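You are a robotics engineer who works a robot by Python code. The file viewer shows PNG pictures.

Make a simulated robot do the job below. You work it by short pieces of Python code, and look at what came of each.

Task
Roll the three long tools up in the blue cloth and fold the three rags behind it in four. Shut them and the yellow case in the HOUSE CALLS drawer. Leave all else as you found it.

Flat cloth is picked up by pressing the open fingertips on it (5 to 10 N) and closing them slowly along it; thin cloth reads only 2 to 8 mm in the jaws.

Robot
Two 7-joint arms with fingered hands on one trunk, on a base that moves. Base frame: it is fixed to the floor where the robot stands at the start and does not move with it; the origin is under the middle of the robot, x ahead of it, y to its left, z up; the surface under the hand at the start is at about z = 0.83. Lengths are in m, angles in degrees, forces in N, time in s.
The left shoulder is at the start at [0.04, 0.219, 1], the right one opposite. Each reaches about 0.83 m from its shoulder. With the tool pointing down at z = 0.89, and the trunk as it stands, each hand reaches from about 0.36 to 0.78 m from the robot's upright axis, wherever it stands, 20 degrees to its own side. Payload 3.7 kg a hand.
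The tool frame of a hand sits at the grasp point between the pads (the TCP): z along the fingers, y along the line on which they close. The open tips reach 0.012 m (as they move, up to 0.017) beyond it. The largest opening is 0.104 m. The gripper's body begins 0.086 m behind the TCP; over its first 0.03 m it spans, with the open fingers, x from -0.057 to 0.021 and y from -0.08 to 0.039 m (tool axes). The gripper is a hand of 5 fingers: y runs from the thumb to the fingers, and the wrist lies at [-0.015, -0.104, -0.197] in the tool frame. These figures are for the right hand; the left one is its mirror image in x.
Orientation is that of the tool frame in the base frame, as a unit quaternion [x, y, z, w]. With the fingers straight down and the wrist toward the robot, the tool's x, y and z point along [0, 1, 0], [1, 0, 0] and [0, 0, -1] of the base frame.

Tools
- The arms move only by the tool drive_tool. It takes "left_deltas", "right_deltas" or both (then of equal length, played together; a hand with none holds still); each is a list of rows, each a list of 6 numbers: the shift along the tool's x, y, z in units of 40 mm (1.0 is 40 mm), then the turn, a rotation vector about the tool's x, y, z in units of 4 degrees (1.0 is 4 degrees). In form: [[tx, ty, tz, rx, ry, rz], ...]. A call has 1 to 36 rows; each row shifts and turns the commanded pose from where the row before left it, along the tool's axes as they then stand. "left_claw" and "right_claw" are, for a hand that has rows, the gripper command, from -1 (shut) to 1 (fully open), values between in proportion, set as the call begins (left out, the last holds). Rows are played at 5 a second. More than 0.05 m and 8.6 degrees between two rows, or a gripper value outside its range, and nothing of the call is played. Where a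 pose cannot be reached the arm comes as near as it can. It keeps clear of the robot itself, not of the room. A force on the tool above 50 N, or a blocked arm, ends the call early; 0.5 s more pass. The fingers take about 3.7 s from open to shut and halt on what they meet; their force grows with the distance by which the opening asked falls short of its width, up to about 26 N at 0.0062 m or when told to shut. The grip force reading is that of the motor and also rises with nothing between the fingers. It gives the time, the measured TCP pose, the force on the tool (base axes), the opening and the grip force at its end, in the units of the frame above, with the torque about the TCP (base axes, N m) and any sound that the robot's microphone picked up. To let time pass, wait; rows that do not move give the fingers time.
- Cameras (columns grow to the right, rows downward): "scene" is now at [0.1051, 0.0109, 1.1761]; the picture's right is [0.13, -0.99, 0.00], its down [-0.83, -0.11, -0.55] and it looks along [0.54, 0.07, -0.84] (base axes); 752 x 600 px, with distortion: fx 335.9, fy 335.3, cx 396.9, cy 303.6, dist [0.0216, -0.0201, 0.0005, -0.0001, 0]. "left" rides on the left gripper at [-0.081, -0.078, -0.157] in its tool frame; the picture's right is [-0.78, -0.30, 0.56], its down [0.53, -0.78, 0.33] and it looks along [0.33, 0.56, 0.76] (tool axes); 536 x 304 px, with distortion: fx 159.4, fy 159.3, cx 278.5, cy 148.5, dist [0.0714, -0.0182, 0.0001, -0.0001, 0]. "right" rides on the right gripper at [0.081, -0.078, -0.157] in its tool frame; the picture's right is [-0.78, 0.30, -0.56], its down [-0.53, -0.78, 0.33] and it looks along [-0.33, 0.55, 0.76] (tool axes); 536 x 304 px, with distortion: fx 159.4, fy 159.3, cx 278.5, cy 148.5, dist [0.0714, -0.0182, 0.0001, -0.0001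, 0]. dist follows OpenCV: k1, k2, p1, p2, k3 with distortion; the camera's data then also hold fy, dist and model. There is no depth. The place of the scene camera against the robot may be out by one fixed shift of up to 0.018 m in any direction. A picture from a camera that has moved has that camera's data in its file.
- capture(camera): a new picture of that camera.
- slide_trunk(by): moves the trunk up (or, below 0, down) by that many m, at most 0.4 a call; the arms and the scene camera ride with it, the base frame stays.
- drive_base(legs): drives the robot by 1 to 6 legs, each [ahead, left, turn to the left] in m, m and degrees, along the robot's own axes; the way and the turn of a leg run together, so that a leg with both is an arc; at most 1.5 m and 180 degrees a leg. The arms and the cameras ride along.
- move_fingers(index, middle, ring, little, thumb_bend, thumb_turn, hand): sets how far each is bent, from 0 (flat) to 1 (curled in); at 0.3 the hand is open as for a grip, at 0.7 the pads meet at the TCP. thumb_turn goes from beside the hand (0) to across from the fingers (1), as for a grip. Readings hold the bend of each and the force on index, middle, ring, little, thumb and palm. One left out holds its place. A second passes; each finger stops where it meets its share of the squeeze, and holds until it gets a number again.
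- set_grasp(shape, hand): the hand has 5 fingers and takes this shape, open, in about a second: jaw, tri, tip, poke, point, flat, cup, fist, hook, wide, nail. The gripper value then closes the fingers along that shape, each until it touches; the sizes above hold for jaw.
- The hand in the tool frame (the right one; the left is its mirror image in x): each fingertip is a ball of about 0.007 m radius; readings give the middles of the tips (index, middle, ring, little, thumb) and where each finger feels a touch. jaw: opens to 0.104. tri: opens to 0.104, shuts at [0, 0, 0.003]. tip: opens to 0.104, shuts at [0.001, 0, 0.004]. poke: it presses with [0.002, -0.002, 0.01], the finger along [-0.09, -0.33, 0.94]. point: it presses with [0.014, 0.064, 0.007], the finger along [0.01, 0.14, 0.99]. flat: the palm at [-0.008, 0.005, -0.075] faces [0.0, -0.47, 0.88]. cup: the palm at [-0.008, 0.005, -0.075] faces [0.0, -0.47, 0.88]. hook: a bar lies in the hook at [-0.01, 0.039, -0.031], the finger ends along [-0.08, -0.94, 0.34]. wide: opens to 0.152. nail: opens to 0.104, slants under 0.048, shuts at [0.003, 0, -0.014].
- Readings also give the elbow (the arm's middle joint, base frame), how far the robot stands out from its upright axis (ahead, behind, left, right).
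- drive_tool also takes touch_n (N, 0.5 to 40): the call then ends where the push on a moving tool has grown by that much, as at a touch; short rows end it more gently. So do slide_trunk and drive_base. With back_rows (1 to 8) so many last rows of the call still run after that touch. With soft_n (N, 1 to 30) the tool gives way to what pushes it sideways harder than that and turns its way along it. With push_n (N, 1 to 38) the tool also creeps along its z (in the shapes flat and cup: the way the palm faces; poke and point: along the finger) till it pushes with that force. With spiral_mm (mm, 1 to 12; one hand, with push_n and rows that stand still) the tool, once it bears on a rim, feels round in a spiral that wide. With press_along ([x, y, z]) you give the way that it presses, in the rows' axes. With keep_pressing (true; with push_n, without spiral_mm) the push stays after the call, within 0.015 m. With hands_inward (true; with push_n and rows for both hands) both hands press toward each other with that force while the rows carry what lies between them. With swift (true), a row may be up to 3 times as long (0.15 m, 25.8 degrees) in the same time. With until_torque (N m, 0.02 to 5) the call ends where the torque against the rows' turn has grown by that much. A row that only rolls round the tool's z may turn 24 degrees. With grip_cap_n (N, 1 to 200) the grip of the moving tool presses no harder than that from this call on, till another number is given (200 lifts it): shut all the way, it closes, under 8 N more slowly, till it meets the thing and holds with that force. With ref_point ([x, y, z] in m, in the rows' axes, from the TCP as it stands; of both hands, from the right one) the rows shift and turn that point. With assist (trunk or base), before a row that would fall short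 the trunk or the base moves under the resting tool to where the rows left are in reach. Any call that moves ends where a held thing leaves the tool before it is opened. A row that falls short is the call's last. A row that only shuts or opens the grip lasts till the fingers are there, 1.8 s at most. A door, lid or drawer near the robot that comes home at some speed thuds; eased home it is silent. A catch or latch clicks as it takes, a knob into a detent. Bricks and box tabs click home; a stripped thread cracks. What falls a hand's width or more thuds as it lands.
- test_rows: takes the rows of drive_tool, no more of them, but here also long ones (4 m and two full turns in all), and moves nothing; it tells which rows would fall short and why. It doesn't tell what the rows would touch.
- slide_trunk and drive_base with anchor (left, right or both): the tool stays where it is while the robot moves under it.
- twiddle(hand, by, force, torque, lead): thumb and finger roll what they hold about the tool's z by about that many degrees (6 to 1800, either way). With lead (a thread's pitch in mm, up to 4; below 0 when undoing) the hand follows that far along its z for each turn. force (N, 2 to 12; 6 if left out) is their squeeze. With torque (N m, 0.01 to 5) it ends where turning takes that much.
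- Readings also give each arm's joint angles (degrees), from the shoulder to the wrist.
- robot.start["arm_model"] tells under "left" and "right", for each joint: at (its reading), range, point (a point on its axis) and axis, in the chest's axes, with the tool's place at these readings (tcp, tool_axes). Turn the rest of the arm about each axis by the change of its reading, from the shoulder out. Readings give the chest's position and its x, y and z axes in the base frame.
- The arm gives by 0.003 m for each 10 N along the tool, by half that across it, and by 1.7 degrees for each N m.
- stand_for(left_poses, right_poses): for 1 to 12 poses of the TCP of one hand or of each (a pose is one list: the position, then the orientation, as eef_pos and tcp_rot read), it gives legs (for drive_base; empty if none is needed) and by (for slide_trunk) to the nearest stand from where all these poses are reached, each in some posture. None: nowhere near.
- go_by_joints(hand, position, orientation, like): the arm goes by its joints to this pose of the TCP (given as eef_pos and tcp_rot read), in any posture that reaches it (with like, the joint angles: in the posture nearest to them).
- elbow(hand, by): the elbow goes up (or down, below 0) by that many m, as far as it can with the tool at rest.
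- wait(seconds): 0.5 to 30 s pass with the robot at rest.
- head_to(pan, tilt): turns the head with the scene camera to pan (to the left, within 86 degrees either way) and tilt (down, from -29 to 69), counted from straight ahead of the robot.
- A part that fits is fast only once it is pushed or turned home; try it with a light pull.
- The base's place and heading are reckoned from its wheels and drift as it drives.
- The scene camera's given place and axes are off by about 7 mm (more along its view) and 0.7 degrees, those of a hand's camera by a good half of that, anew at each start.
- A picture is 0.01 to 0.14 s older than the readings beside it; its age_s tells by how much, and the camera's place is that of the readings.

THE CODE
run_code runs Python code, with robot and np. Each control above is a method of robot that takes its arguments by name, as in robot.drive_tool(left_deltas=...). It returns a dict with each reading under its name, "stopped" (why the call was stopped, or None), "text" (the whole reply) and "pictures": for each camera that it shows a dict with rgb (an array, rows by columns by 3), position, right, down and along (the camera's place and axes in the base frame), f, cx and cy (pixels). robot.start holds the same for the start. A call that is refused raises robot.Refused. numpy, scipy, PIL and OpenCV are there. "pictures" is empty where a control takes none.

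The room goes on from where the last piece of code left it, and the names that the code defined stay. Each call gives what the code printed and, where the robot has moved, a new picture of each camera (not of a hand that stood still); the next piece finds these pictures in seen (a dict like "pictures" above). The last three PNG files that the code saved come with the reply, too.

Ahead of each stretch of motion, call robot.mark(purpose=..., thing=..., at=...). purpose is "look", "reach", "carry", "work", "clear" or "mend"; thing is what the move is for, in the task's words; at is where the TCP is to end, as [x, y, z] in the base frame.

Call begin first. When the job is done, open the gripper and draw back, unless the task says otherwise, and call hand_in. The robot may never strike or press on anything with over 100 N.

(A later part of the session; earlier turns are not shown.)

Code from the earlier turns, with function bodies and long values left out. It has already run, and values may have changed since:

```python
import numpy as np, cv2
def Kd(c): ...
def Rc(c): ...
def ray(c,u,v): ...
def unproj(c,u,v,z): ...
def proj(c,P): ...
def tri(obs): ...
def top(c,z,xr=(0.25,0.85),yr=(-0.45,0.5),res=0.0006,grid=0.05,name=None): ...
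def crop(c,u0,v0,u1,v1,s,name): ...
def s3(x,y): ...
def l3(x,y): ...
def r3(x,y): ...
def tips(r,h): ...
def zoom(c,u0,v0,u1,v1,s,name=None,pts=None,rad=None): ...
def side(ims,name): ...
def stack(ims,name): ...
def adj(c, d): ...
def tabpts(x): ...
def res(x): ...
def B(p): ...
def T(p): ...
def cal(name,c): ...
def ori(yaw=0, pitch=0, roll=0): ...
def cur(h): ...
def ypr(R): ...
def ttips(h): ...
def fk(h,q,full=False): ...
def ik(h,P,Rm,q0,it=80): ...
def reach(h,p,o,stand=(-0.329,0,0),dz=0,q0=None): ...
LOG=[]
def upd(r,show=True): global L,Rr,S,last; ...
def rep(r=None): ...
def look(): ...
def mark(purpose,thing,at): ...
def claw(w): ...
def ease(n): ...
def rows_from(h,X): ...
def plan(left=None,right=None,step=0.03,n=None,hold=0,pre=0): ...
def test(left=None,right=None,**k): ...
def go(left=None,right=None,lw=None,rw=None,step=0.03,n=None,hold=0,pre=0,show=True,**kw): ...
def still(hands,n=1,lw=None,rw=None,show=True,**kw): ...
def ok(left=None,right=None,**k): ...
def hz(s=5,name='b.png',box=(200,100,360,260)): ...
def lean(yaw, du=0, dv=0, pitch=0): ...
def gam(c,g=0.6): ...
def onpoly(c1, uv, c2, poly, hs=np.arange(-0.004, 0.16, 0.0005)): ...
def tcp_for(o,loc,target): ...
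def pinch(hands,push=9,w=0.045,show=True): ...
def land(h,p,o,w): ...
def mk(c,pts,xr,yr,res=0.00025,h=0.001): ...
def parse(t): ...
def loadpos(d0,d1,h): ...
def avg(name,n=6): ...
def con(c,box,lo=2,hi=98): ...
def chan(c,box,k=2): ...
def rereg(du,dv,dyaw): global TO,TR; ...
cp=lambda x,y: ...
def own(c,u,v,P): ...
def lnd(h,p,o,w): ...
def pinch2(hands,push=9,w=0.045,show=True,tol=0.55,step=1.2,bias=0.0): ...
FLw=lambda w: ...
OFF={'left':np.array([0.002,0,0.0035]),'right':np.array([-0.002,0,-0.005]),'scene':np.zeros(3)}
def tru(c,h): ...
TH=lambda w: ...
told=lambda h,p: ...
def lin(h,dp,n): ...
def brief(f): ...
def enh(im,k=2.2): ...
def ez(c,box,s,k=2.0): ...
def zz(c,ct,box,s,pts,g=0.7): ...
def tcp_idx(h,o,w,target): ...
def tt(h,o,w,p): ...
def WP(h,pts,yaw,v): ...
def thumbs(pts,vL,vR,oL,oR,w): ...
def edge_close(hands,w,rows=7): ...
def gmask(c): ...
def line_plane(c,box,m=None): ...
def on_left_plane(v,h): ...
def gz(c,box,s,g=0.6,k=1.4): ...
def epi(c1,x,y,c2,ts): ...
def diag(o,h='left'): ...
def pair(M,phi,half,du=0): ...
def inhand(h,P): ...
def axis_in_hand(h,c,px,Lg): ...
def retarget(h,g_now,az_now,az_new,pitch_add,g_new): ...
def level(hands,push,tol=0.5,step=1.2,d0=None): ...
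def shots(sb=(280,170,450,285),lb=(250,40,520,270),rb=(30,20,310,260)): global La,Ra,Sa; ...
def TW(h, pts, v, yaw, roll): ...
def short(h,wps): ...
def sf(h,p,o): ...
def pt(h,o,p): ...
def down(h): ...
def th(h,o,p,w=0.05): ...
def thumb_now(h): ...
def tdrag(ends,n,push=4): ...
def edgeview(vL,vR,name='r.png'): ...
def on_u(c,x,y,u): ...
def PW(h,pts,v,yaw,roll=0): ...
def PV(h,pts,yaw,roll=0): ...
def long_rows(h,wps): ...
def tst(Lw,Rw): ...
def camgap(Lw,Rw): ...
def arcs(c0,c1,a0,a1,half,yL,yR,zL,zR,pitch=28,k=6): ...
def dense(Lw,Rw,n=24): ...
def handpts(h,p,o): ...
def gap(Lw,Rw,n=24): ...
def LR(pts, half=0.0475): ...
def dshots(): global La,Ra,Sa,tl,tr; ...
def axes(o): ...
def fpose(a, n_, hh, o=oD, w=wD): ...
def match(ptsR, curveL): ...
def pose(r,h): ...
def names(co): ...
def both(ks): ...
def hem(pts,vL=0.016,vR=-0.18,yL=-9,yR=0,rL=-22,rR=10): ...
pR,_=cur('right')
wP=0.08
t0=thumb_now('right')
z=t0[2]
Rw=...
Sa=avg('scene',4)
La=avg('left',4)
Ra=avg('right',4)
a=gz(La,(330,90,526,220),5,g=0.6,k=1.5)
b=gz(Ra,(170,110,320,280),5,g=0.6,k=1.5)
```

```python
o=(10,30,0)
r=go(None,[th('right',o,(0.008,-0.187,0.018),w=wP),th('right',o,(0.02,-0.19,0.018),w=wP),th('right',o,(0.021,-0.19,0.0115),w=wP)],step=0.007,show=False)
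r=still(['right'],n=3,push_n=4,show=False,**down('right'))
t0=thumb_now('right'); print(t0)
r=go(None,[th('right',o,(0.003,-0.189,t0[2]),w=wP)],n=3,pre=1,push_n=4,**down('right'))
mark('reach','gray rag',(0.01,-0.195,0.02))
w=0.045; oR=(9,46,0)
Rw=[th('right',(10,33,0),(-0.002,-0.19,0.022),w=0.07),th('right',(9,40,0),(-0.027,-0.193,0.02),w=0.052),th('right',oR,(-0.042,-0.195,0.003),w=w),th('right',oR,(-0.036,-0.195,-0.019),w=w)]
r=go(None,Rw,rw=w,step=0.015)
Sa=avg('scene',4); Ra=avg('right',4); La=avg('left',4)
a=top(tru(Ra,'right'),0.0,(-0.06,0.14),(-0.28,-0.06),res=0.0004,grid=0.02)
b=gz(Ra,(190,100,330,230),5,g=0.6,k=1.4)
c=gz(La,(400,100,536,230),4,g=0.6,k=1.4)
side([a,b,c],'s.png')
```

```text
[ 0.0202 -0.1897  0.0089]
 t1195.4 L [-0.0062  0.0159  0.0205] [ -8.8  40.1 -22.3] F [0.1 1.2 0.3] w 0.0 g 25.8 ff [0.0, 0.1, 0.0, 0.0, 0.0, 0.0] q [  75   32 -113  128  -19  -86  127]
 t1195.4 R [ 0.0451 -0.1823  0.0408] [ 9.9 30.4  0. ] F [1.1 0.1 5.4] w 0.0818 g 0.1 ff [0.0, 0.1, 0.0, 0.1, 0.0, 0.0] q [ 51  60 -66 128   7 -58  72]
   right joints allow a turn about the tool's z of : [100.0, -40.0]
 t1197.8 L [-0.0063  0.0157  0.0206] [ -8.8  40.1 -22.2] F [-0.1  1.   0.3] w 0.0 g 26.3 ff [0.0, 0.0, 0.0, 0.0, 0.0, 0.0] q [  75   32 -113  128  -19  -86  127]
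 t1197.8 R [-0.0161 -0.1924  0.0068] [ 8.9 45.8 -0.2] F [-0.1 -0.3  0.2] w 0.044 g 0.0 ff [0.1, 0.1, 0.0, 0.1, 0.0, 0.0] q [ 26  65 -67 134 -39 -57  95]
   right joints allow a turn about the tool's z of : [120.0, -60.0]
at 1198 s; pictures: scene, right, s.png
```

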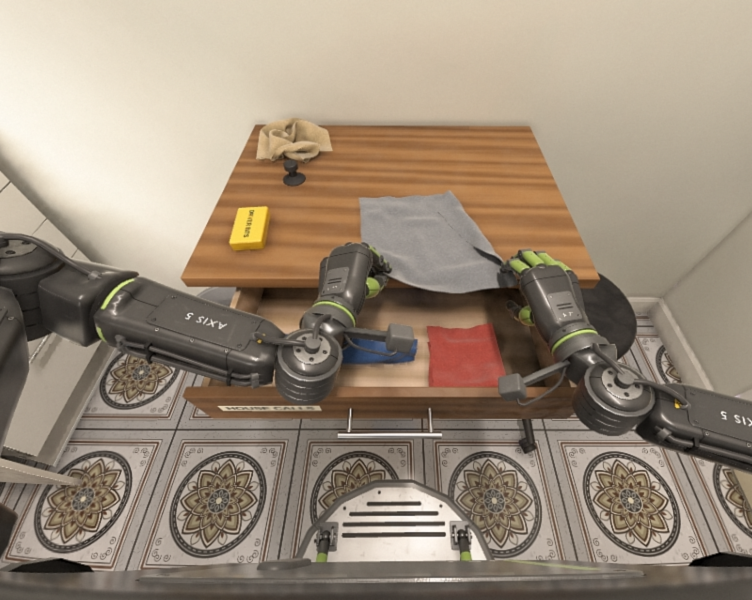

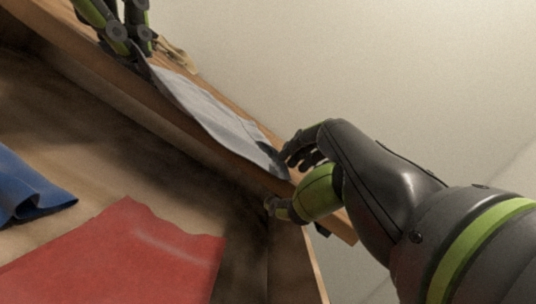

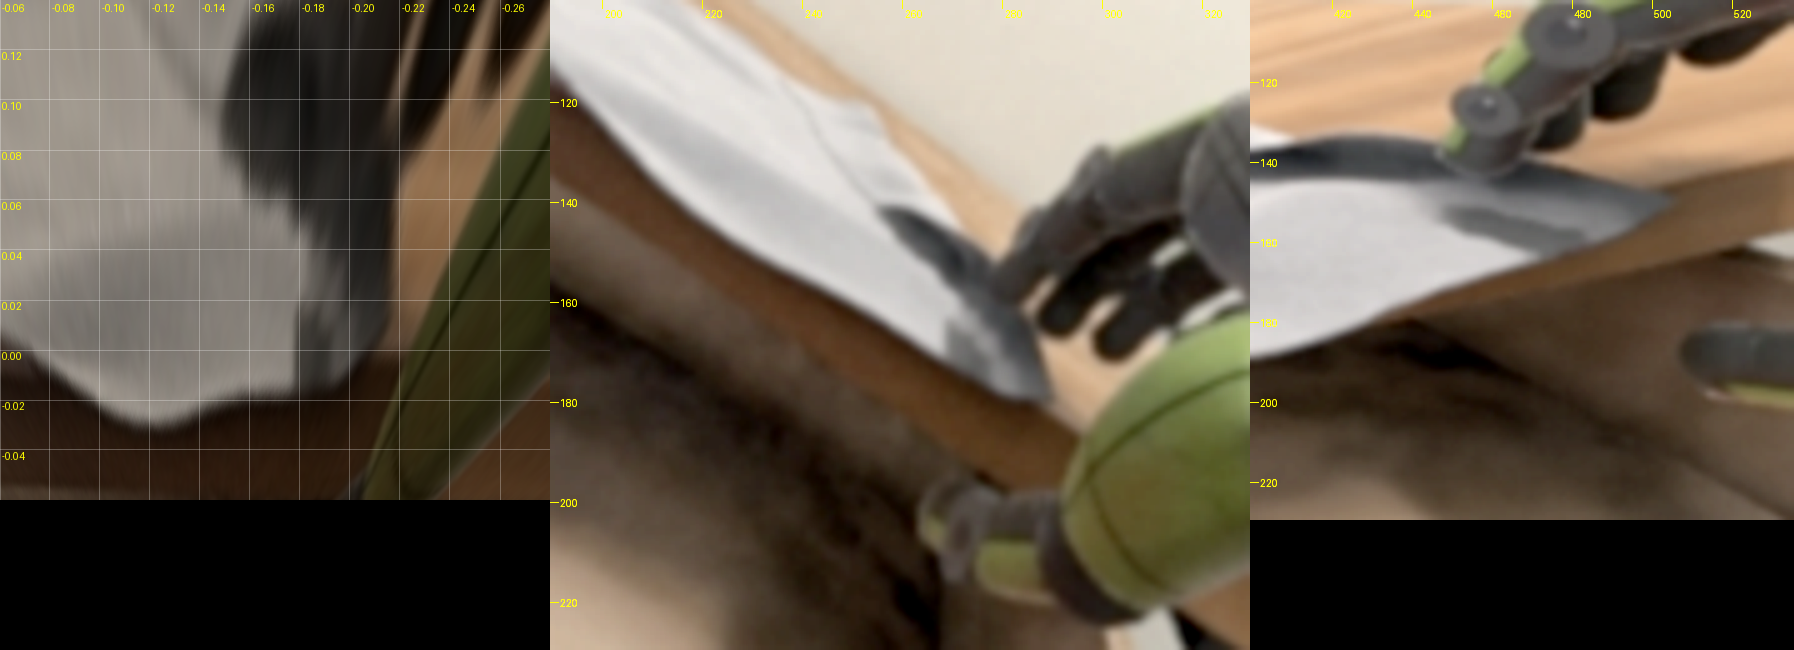

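```python
Lt=tru(La,'left'); Rt=tru(Ra,'right')
Pt_,e=tri([(Rt,289.5,180),(Lt,506,150)]); print(Pt_,e)
print(tri([(Rt,270,173),(Lt,473,163.5)]))
```

```text
[-0.0205 -0.2033  0.0081] [0.0011, 0.0011]
(array([-0.0172, -0.1798, -0.0003]), [0.0, 0.0])
at 1198 s; pictures: none, as the robot has not moved
```

```python
Lw,Rw=thumbs([(-0.02,-0.023),(-0.0115,-0.016),(-0.0102,-0.005),(-0.0102,0.002)],0.03,-0.19,(-9,46,0),oR,w)
r=go(None,Rw,step=0.01,show=False)
r=edge_close(['right'],w,rows=8)
Ra=avg('right',4); La=avg('left',4)
side([gz(Ra,(190,100,330,230),5,g=0.6,k=1.4),gz(La,(400,100,536,230),5,g=0.6,k=1.4)],'s.png')
print(np.linalg.norm(cur('left')[0]+OFF['left']-cur('right')[0]-OFF['right']))
```

```text
t1202.2 L [-0.0063  0.0157  0.0206] [ -8.8  40.1 -22.2] F [-0.1  1.   0.3] w 0.0 g 26.2 ff [0.0, 0.0, 0.1, 0.0, 0.0, 0.0] q [  75   32 -113  128  -19  -86  127]
 t1202.2 R [-0.002  -0.1889  0.0188] [ 9.2 46.1  0.1] F [ 0.1 -0.3  0.2] w 0.0 g 26.3 ff [0.1, 0.1, 0.0, 0.0, 0.0, 0.0] q [ 30  64 -66 133 -35 -56  93]
   left_mean force : [0.09, 1.02, 0.31]
   right_mean force : [-0.06, -0.32, 0.29]
   right joints allow a turn about the tool's z of : [120.0, -60.0]
0.20480967045245888
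at 1202 s; pictures: scene, right, s.png
```

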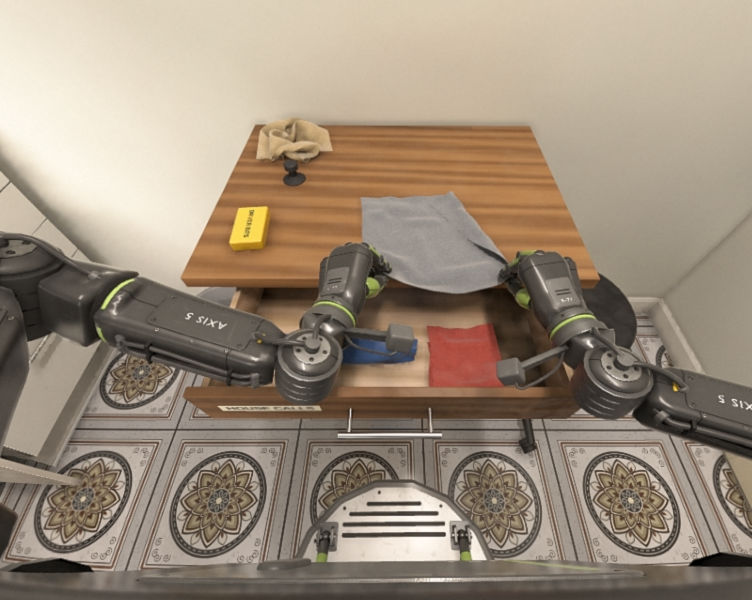

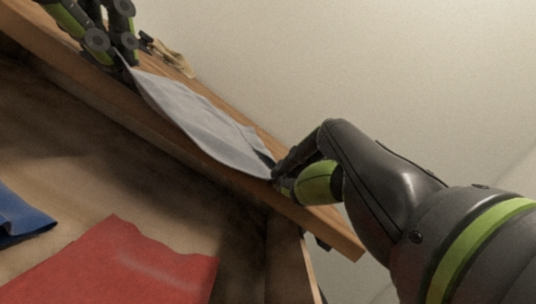

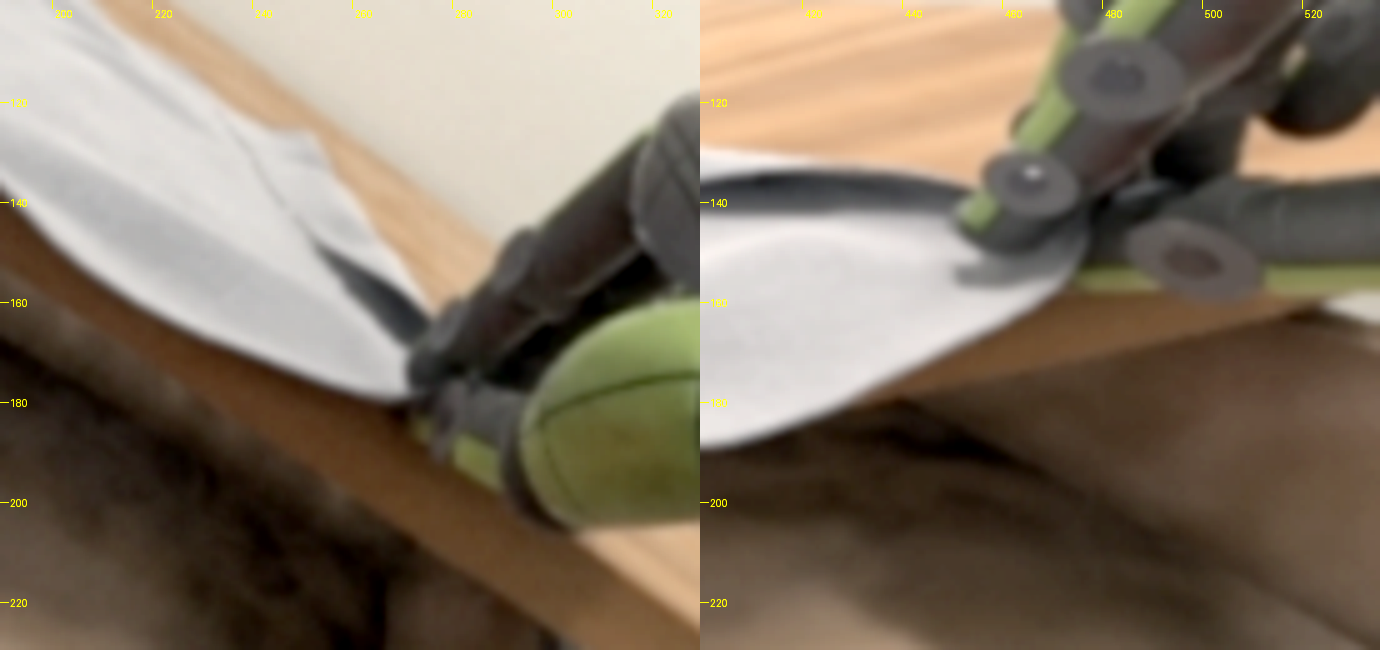

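```python
mark('mend','gray rag',(0.235,0.02,0.275))
pts=[(0.008,0.06,38,44),(0.05,0.135,32,36),(0.13,0.21,26,28),(0.20,0.26,22,22),(0.235,0.278,20,20)]
Lw=[(told('left',np.array([u,0.018+0.001*i,h_])),(-9,p,-22)) for i,(u,h_,p,p2) in enumerate(pts)]
Rw=[(told('right',np.array([u,-0.189,h_])),(9,p2,2+2*i)) for i,(u,h_,p,p2) in enumerate(pts)]
print(gap(Lw,Rw).min(),tst(Lw,Rw))
r=go(Lw,Rw,step=0.022,hold=3)
Sa=avg('scene',4); La=avg('left',4); Ra=avg('right',4)
gz(Sa,(330,0,580,220),5,g=0.8,k=1.4).save('s.png')
```

```text
0.092 ok
 t1206.9 L [0.2331 0.0209 0.2745] [ -9.1  20.1 -21.7] F [-0.3  0.  -0.2] w 0.0 g 26.1 ff [0.0, 0.0, 0.0, 0.0, 0.0, 0.0] q [109  20 -94  64  77 -45  58]
 t1206.9 R [ 0.2375 -0.189   0.2833] [ 9.  20.1  9.7] F [-0.1  0.3 -0.2] w 0.0 g 26.1 ff [0.0, 0.1, 0.1, 0.0, 0.0, 0.1] q [ 93  31 -58  66  62 -65  27]
   left_mean force : [-0.16, 0.24, -0.23]
   right_mean force : [-0.01, 0.27, -0.19]
   left joints allow a turn about the tool's z of : [60.0, -60.0]
   right joints allow a turn about the tool's z of : [80.0, -50.0]
at 1207 s; pictures: scene, right, left, s.png
```

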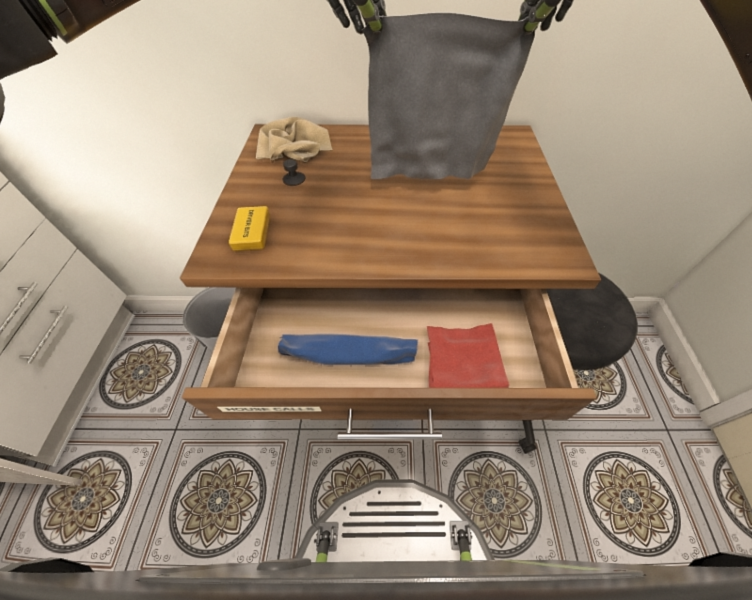

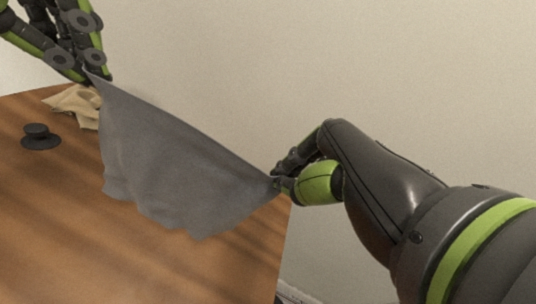

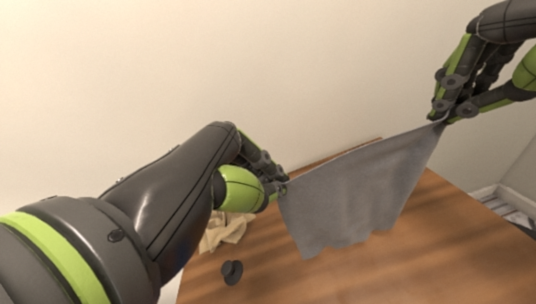

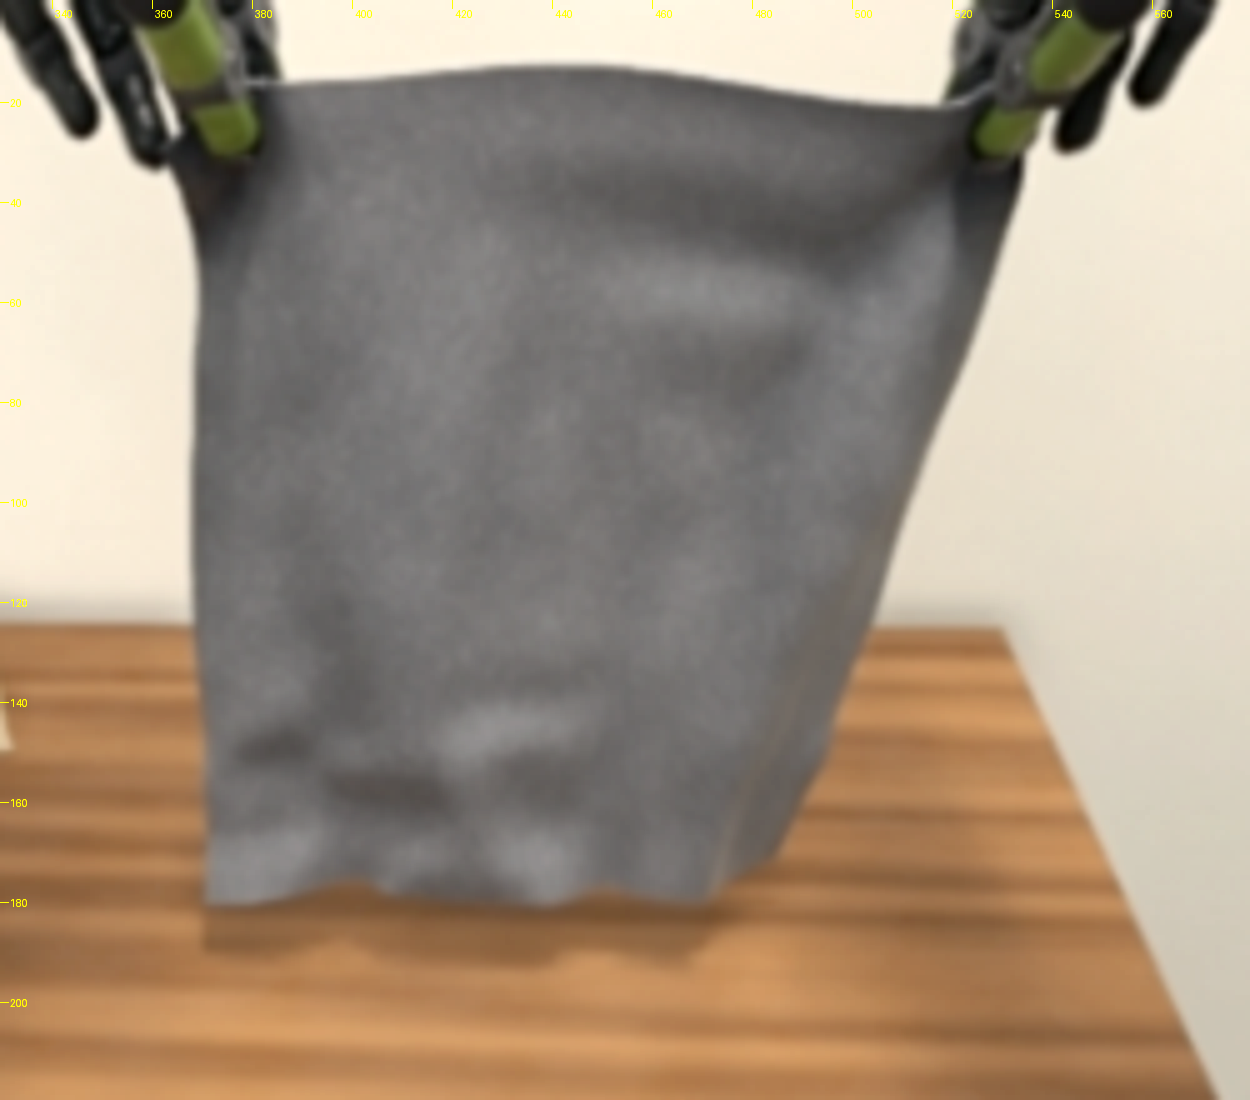

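```python
def hem2(pts,vL=0.0215,vR=-0.1885,yL=-9,yR=9,rL=-20,rR=10):
    Lw=[(told('left',np.array([u,vL,h_])),(yL,p,rL)) for u,h_,p in pts]
    Rw=[(told('right',np.array([u,vR,h_])),(yR,p,rR)) for u,h_,p in pts]
    return Lw,Rw
Lw,Rw=hem2([(0.225,0.25,21),(0.185,0.205,23),(0.135,0.158,23),(0.09,0.112,20)])
print(gap(Lw,Rw).min(),tst(Lw,Rw))
mark('work','gray rag',(0.205,0.02,0.02))
r=go(Lw,Rw,step=0.02)
Sa=avg('scene',4); La=avg('left',4); Ra=avg('right',4)
gz(Sa,(330,130,560,280),6,g=0.8,k=1.4).save('s.png')
```

```text
0.112 ok
 t1211.7 L [0.0883 0.0214 0.1082] [ -8.7  19.7 -20. ] F [-0.2  0.8  0.3] w 0.0 g 26.1 ff [0.0, 0.0, 0.0, 0.0, 0.0, 0.0] q [  98   35 -102  111   35  -54  102]
 t1211.7 R [ 0.0912 -0.1877  0.117 ] [ 9.2 19.9 10.3] F [ 0.3 -0.5 -0.2] w 0.0 g 25.8 ff [0.0, 0.0, 0.0, 0.0, 0.0, 0.1] q [ 66  56 -60 115  45 -60  56]
   left joints allow a turn about the tool's z of : [360.0, -120.0]
   right joints allow a turn about the tool's z of : [130.0, -200.0]
at 1212 s; pictures: scene, right, left, s.png
```

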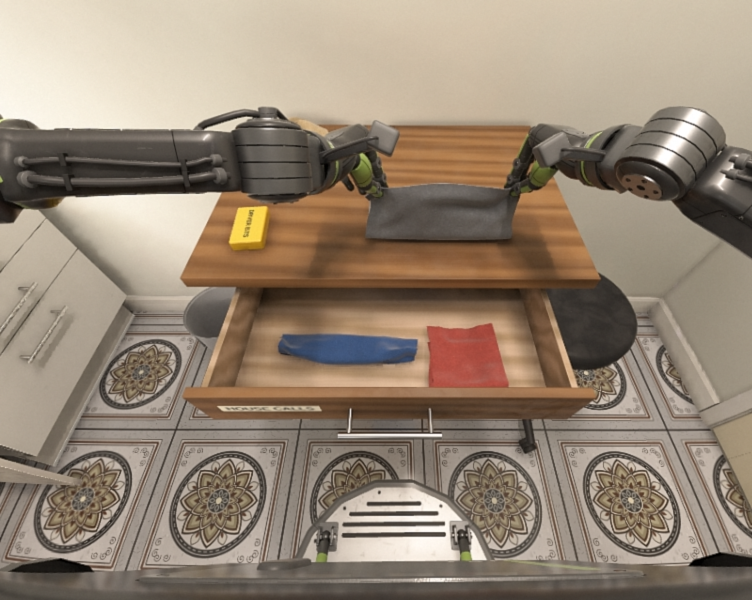

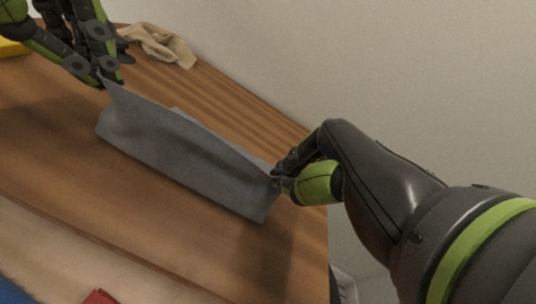

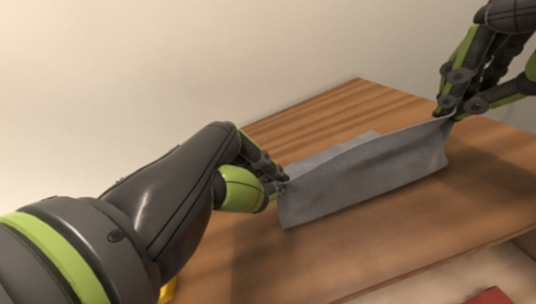

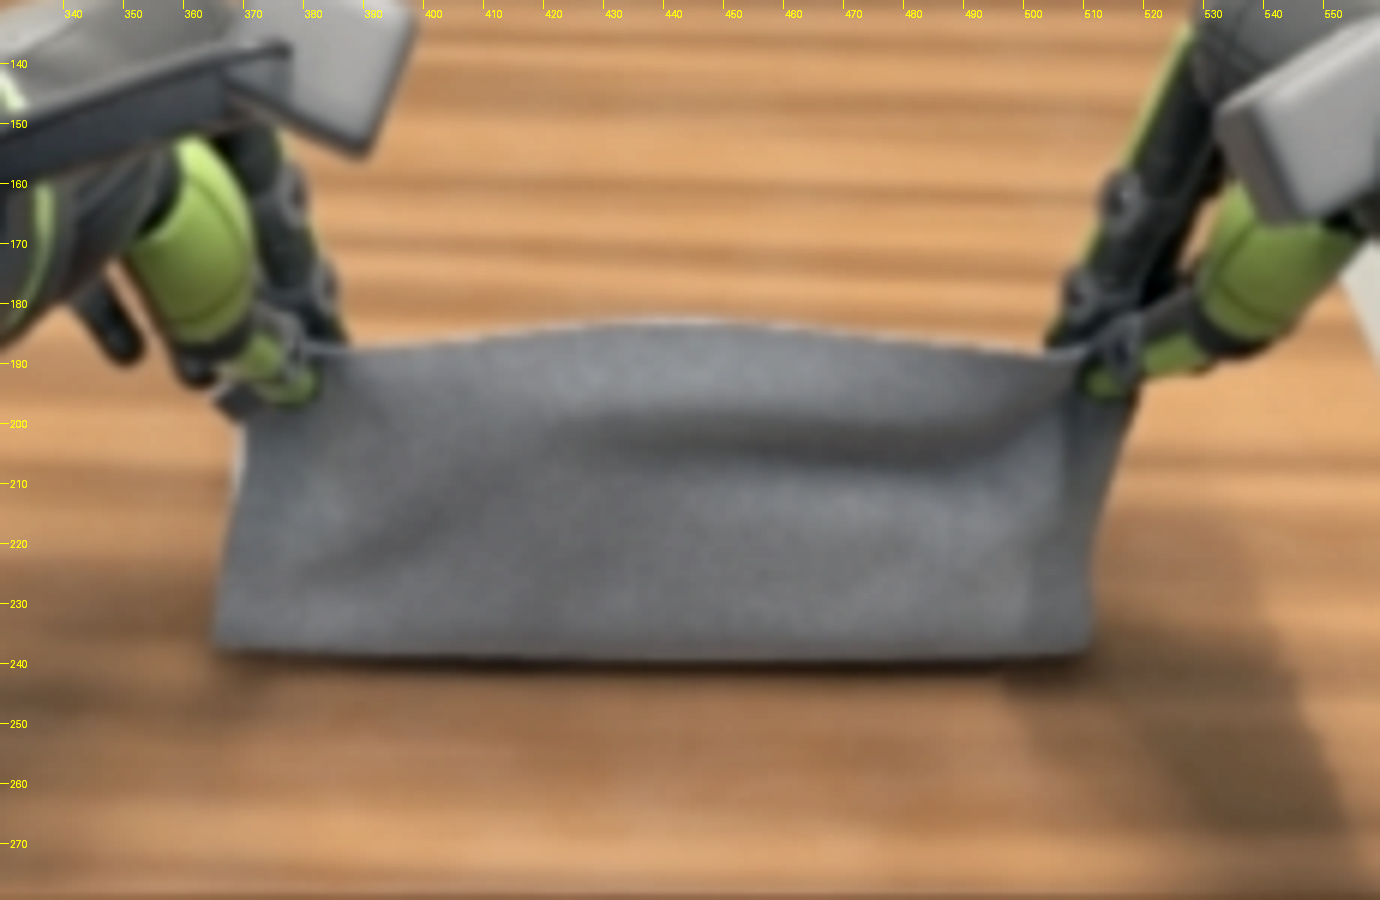

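```python
Lt=tru(La,'left'); Rt=tru(Ra,'right')
print(unproj(Lt,373,130,0.002),unproj(Lt,330,149,0.002),unproj(Rt,174,107,0.002),unproj(Sa,365,237.5,0.01),unproj(Sa,511,238.5,0.01))
Lw,Rw=hem2([(0.125,0.092,11),(0.162,0.068,2),(0.187,0.045,-5)],rL=-16,rR=7)
print(gap(Lw,Rw).min(),tst(Lw,Rw))
r=go(Lw,Rw,step=0.016)
Sa=avg('scene',4); La=avg('left',4); Ra=avg('right',4); Lt=tru(La,'left'); Rt=tru(Ra,'right')
ims=[top(c,0.002,(0.05,0.30),(-0.25,0.08),res=0.00055,grid=0.05) for c in (Sa,Lt,Rt)]
side(ims,'s.png')
```

```text
[ 0.2197 -0.1987  0.002 ] [ 0.2164 -0.0971  0.002 ] [0.2266 0.0449 0.002 ] [0.087  0.0477 0.01  ] [ 0.0857 -0.2142  0.01  ]
0.094 ok
 t1214.6 L [0.1852 0.0205 0.0422] [ -9.2  -4.6 -16.3] F [-0.1 -0.3  0.1] w 0.0 g 26.2 ff [0.1, 0.0, 0.0, 0.1, 0.0, 0.1] q [  93   17 -101   61   89  -47   43]
 t1214.6 R [ 0.1895 -0.1887  0.0502] [ 8.7 -4.8  7.1] F [ 0.1  0.5 -0.5] w 0.0 g 25.9 ff [0.0, 0.0, 0.0, 0.1, 0.1, 0.1] q [ 77  31 -65  66  66 -69  24]
   left joints allow a turn about the tool's z of : [50.0, -60.0]
   right joints allow a turn about the tool's z of : [80.0, -50.0]
at 1215 s; pictures: scene, right, left, s.png
```

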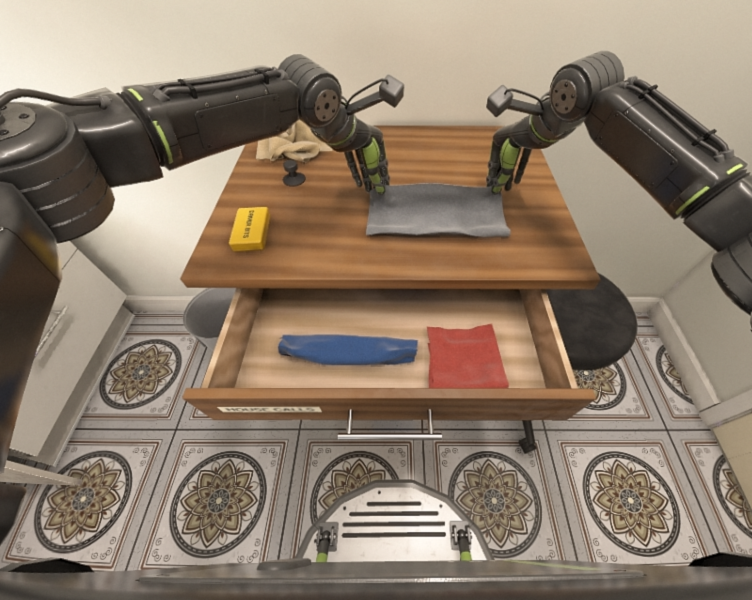

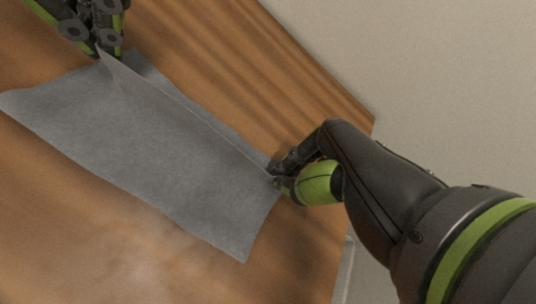

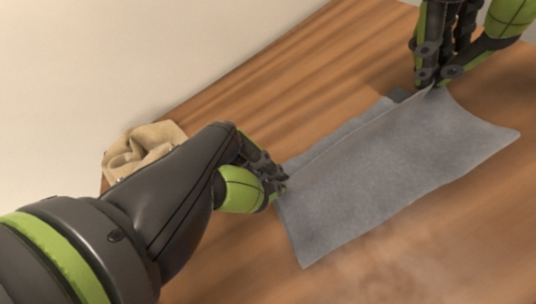

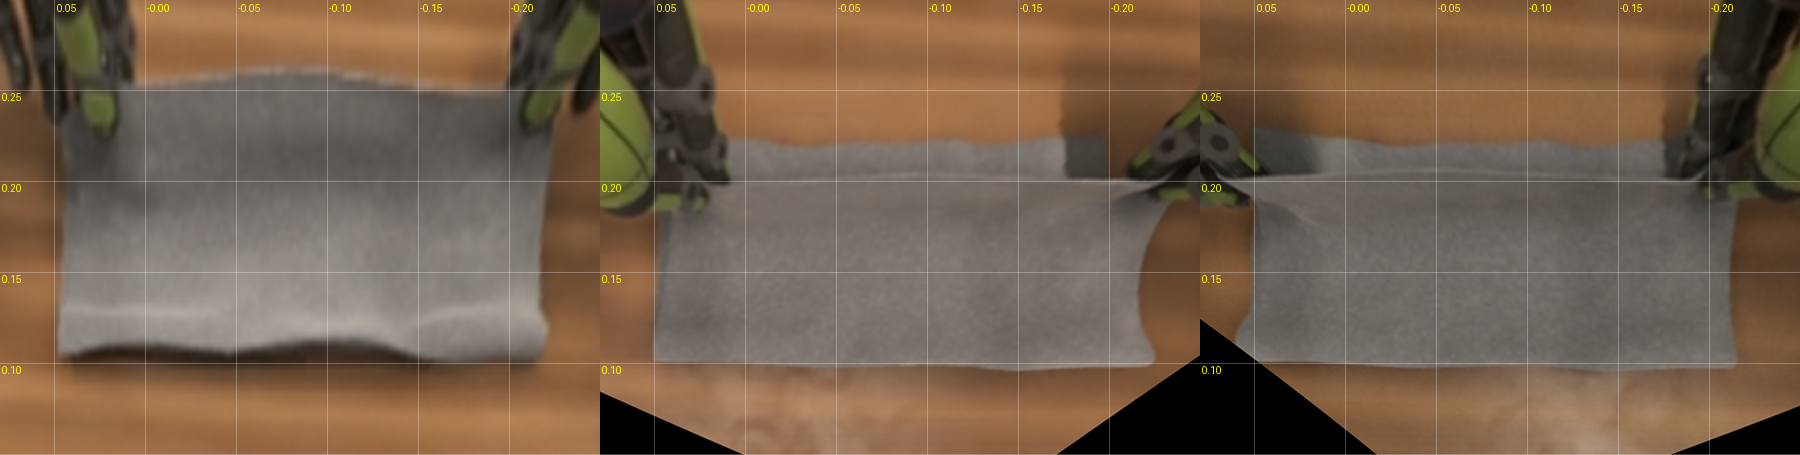

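```python
Lw,Rw=hem2([(0.197,0.03,-8),(0.202,0.02,-11)],vL=0.025,vR=-0.1845,rL=-12,rR=5)
print(tst(Lw,Rw))
r=go(Lw,Rw,step=0.012,show=False)
mark('clear','gray rag',(0.19,0.025,0.07))
r=still(['left','right'],n=5,lw=0.028,rw=0.028,show=False)
Lw,Rw=hem2([(0.207,0.04,-8),(0.20,0.065,4)],vL=0.025,vR=-0.1845,rL=-8,rR=3)
r=go(Lw,Rw,step=0.016,hold=1)
Sa=avg('scene',4); La=avg('left',4); Ra=avg('right',4); Lt=tru(La,'left'); Rt=tru(Ra,'right')
ims=[top(c,0.004,(0.05,0.30),(-0.25,0.08),res=0.00055,grid=0.05) for c in (Sa,Lt,Rt)]
side(ims,'s.png')
```

```text
ok
 t1219.6 L [0.1981 0.0243 0.0622] [-9.1  4.2 -8.2] F [-0.2  1.  -0.1] w 0.0294 g 0.1 ff [0.1, 0.0, 0.0, 0.0, 0.0, 0.0] q [ 100   16 -110   67   77  -44   57]
 t1219.6 R [ 0.2022 -0.1848  0.0696] [9.3 3.9 3.1] F [ 0.4 -0.7 -0.3] w 0.0286 g 0.0 ff [0.0, 0.0, 0.0, 0.0, 0.0, 0.1] q [ 78  34 -68  73  59 -63  30]
   left joints allow a turn about the tool's z of : [60.0, -70.0]
   right joints allow a turn about the tool's z of : [90.0, -60.0]
at 1220 s; pictures: scene, right, left, s.png
```

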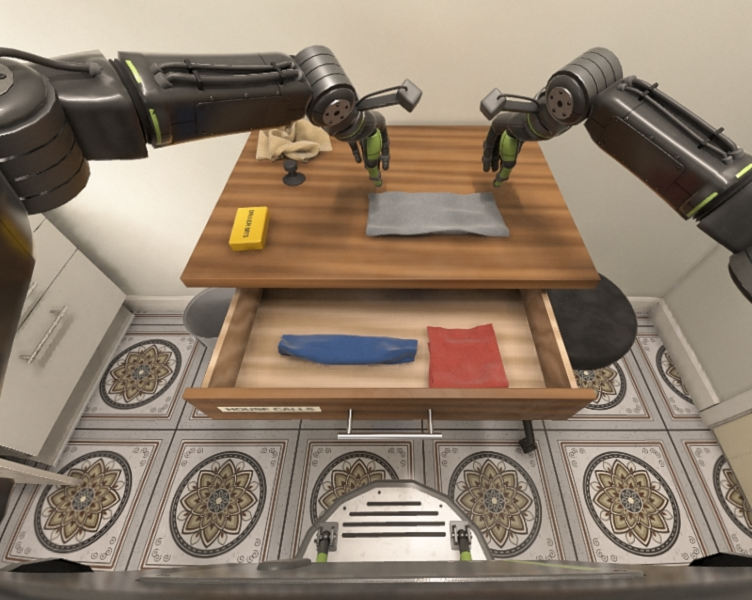

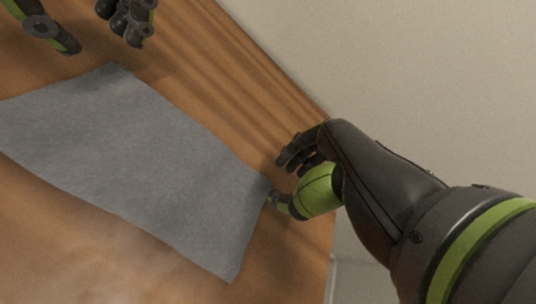

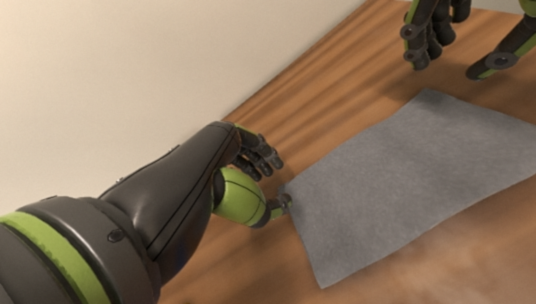

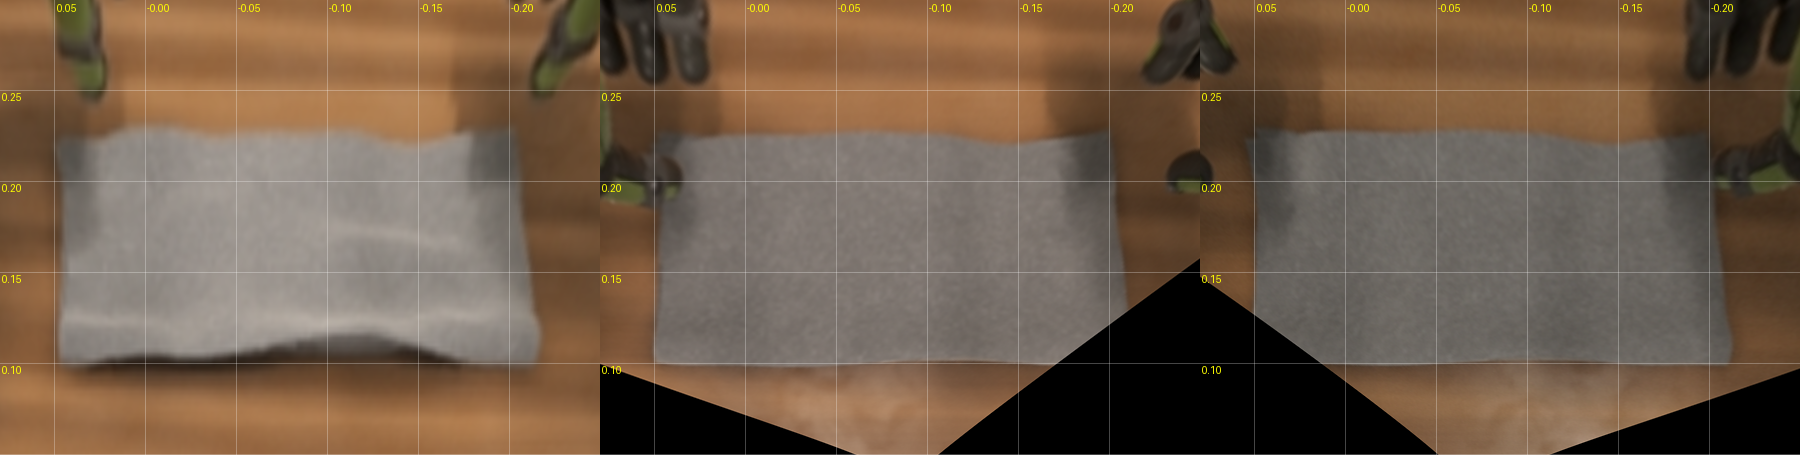

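```python
c0=(0.1625,-0.079)
Lw2,Rw2=arcs(c0,(0.107,-0.08),0,90,0.095,(-25,-8),(2,68),0.011,0.011)
for a_,b_ in zip(Lw2,Rw2): print(np.round(a_[0],4),np.round(a_[1],1),np.round(b_[0],4),np.round(b_[1],1))
print(th('left',(-25,28,0),(c0[0],c0[1]+0.095,0.011)),th('right',(2,28,0),(c0[0],c0[1]-0.095,0.011)))
print(th('left',(-8,28,0),(0.012,-0.08,0.011)),th('right',(68,28,0),(0.202,-0.08,0.011)))
print(LOG[-1] if LOG else None)
```

```text
[0.1519 0.0023 0.0254] [-22.2  28.    0. ] [ 0.2064 -0.1648  0.0339] [13. 28.  0.]
[ 0.1202 -0.0061  0.0254] [-19.3  28.    0. ] [ 0.2184 -0.1505  0.0339] [24. 28.  0.]
[ 0.0917 -0.0201  0.0254] [-16.5  28.    0. ] [ 0.2263 -0.131   0.0339] [35. 28.  0.]
[ 0.0677 -0.0386  0.0254] [-13.7  28.    0. ] [ 0.2287 -0.1075  0.0339] [46. 28.  0.]
[ 0.0493 -0.0604  0.0254] [-10.8  28.    0. ] [ 0.2249 -0.0815  0.0339] [57. 28.  0.]
[ 0.037  -0.0838  0.0254] [-8. 28.  0.] [ 0.2142 -0.0547  0.0339] [68. 28.  0.]
(array([0.1852, 0.0045, 0.0254]), (-25, 28, 0)) (array([ 0.1918, -0.173 ,  0.0339]), (2, 28, 0))
(array([ 0.037 , -0.0838,  0.0254]), (-8, 28, 0)) (array([ 0.2142, -0.0547,  0.0339]), (68, 28, 0))
t: 1219.6
left_eef_pos: [0.537, 0.0398, 0.8922]
left_tcp_rot: [0.809, 0.583, -0.037, 0.071]
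left_wrist_force: [0.0, 1.0, -0.1]
left_wrist_torque: [-0.14, -0.05, -0.05]
left_width: 0.0294
left_finger_force: 0.1
left_shape: jaw
left_bend: [0.59, 0.59, 0.59, 0.59, 0.59, 1.0]
left_finger forces: [0.1, 0.0, 0.0, 0.0, 0.0, 0.0]
left_fingertips: [[-0.0054, 0.0217, 0.0039], [0.0112, 0.021, 0.0048], [0.0271, 0.0214, 0.0005], [0.0432, 0.0225, -0.012], [-0.0002, -0.0222, 0.0032]]
left_joint angles: [99.8, 15.7, -109.9, 67.3, 76.9, -43.9, 57.1]
left_elbow: [0.2663, 0.3519, 1.1349]
right_eef_pos: [0.5061, -0.167, 0.8996]
right_tcp_rot: [0.709, 0.704, 0.043, 0.005]
right_wrist_force: [0.3, -0.8, -0.3]
right_wrist_torque: [0.1, 0.03, 0.07]
right_width: 0.0286
right_finger_force: 0.0
right_shape: jaw
right_bend: [0.59, 0.59, 0.6, 0.59, 0.59, 1.0]
right_finger forces: [0.0, 0.0, 0.0, 0.0, 0.0, 0.1]
right_fingertips: [[0.0065, 0.021, 0.0045], [-0.0111, 0.0206, 0.0034], [-0.0273, 0.0213, 0.0006], [-0.0434, 0.0239, -0.0131], [0.0006, -0.0221, 0.0032]]
right_joint angles: [77.8, 33.7, -67.9, 72.7, 59.0, -63.4, 29.7]
right_elbow: [0.1182, -0.2991, 1.038]
left joints allow a turn about the tool's z of: [60.0, -70.0]
right joints allow a turn about the tool's z of: [90.0, -60.0]
trunk travel left (down, up): [-0.326, 0.145]
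robot x, y, heading: [-0.1274, 0.1243, -9.3]
stands out: [0.73, 0.38, 0.36, 0.46]
chest position: [-0.1211, 0.1257, 1.0883]
chest axes: [[0.986, -0.1668, -0.0032], [0.1668, 0.986, 0.0007], [0.003, -0.0012, 1.0]]
head pan, tilt: [0.0, 54.9]
at 1220 s; pictures: none, as the robot has not moved
```

```python
mark('reach','gray rag',(0.185,0.005,0.025))
Lw=[th('left',(-18,18,-3),(c0[0]+0.004,c0[1]+0.097,0.04)),th('left',(-25,28,0),(c0[0],c0[1]+0.095,0.022)),th('left',(-25,28,0),(c0[0],c0[1]+0.095,0.013))]
Rw=[th('right',(5,18,1),(c0[0]+0.004,c0[1]-0.098,0.04)),th('right',(2,28,0),(c0[0],c0[1]-0.095,0.022)),th('right',(2,28,0),(c0[0],c0[1]-0.095,0.013))]
print(gap(Lw,Rw).min(),tst(Lw,Rw))
r=go(Lw,Rw,lw=0.05,rw=0.05,step=0.012,show=False)
mark('work','gray rag',(0.037,-0.084,0.025))
r=still(['left','right'],n=4,push_n=4,**down('left'))
zL=thumb_now('left')[2]; zR=thumb_now('right')[2]; print(thumb_now('left'),thumb_now('right'))
Lw2,Rw2=arcs(c0,(0.106,-0.08),0,90,0.095,(-25,-8),(2,68),zL,zR)
print(gap(Lw2,Rw2).min(),tst(Lw2,Rw2))
```

```text
0.041 ok
 t1224.2 L [0.1845 0.0051 0.0222] [-24.9  27.8  -0. ] F [-0.6  1.6  3.6] w 0.0491 g 0.0 ff [0.0, 0.0, 0.0, 0.0, 0.0, 0.0] q [  89   24 -109   84   18  -34   87]
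 t1224.2 R [ 0.1904 -0.172   0.0333] [ 1.9 28.   0.1] F [-0.8 -0.9  4.5] w 0.0486 g 0.0 ff [0.1, 0.1, 0.0, 0.0, 0.0, 0.0] q [ 63  39 -69  94  14 -55  65]
   left_mean force : [-0.06, 1.14, 1.4]
   right_mean force : [-0.54, -0.74, 2.08]
   left joints allow a turn about the tool's z of : [100.0, -130.0]
   right joints allow a turn about the tool's z of : [150.0, -40.0]
[0.1619 0.0163 0.0089] [ 0.1631 -0.1726  0.0104]
0.049 ok
at 1224 s; pictures: scene, right, left
```

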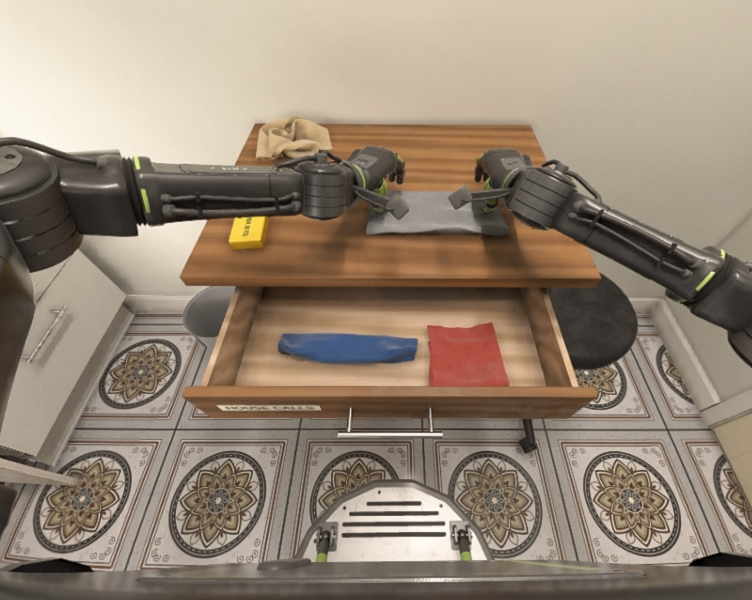

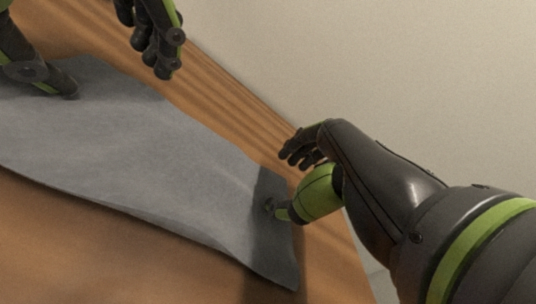

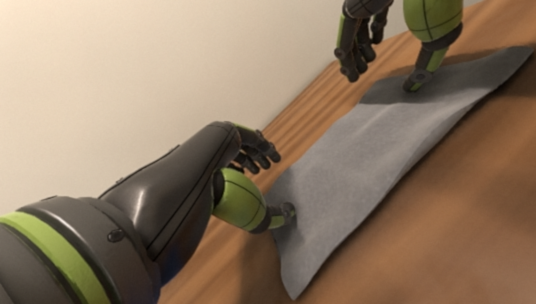

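```python
r=go(Lw2,Rw2,n=18,push_n=4,**down('left'))
print(thumb_now('left'),thumb_now('right'))
Sa=avg('scene',4); La=avg('left',4); Ra=avg('right',4); Lt=tru(La,'left'); Rt=tru(Ra,'right')
ims=[top(c,0.003,(-0.06,0.27),(-0.2,0.04),res=0.0004,grid=0.02) for c in (Sa,Lt,Rt)]
side(ims,'s.png')
```

```text
t1228.3 L [ 0.0371 -0.0835  0.0245] [-7.9 28.   0.2] F [0.6 1.8 4.7] w 0.0505 g 0.1 ff [0.1, 0.0, 0.1, 0.0, 0.1, 0.0] q [  80    8 -100  106   12  -88   98]
 t1228.3 R [ 0.2143 -0.0556  0.0359] [68.  27.7 -0.2] F [ 0.1 -1.5  4. ] w 0.0508 g 0.1 ff [0.0, 0.1, 0.0, 0.0, 0.0, 0.0] q [ 74  17 -65  36 124 -56 -73]
   left joints allow a turn about the tool's z of : [90.0, -90.0]
   right joints allow a turn about the tool's z of : [30.0, 0.0]
[ 0.0107 -0.0798  0.01  ] [ 0.2012 -0.0821  0.0125]
at 1228 s; pictures: scene, right, left, s.png
```

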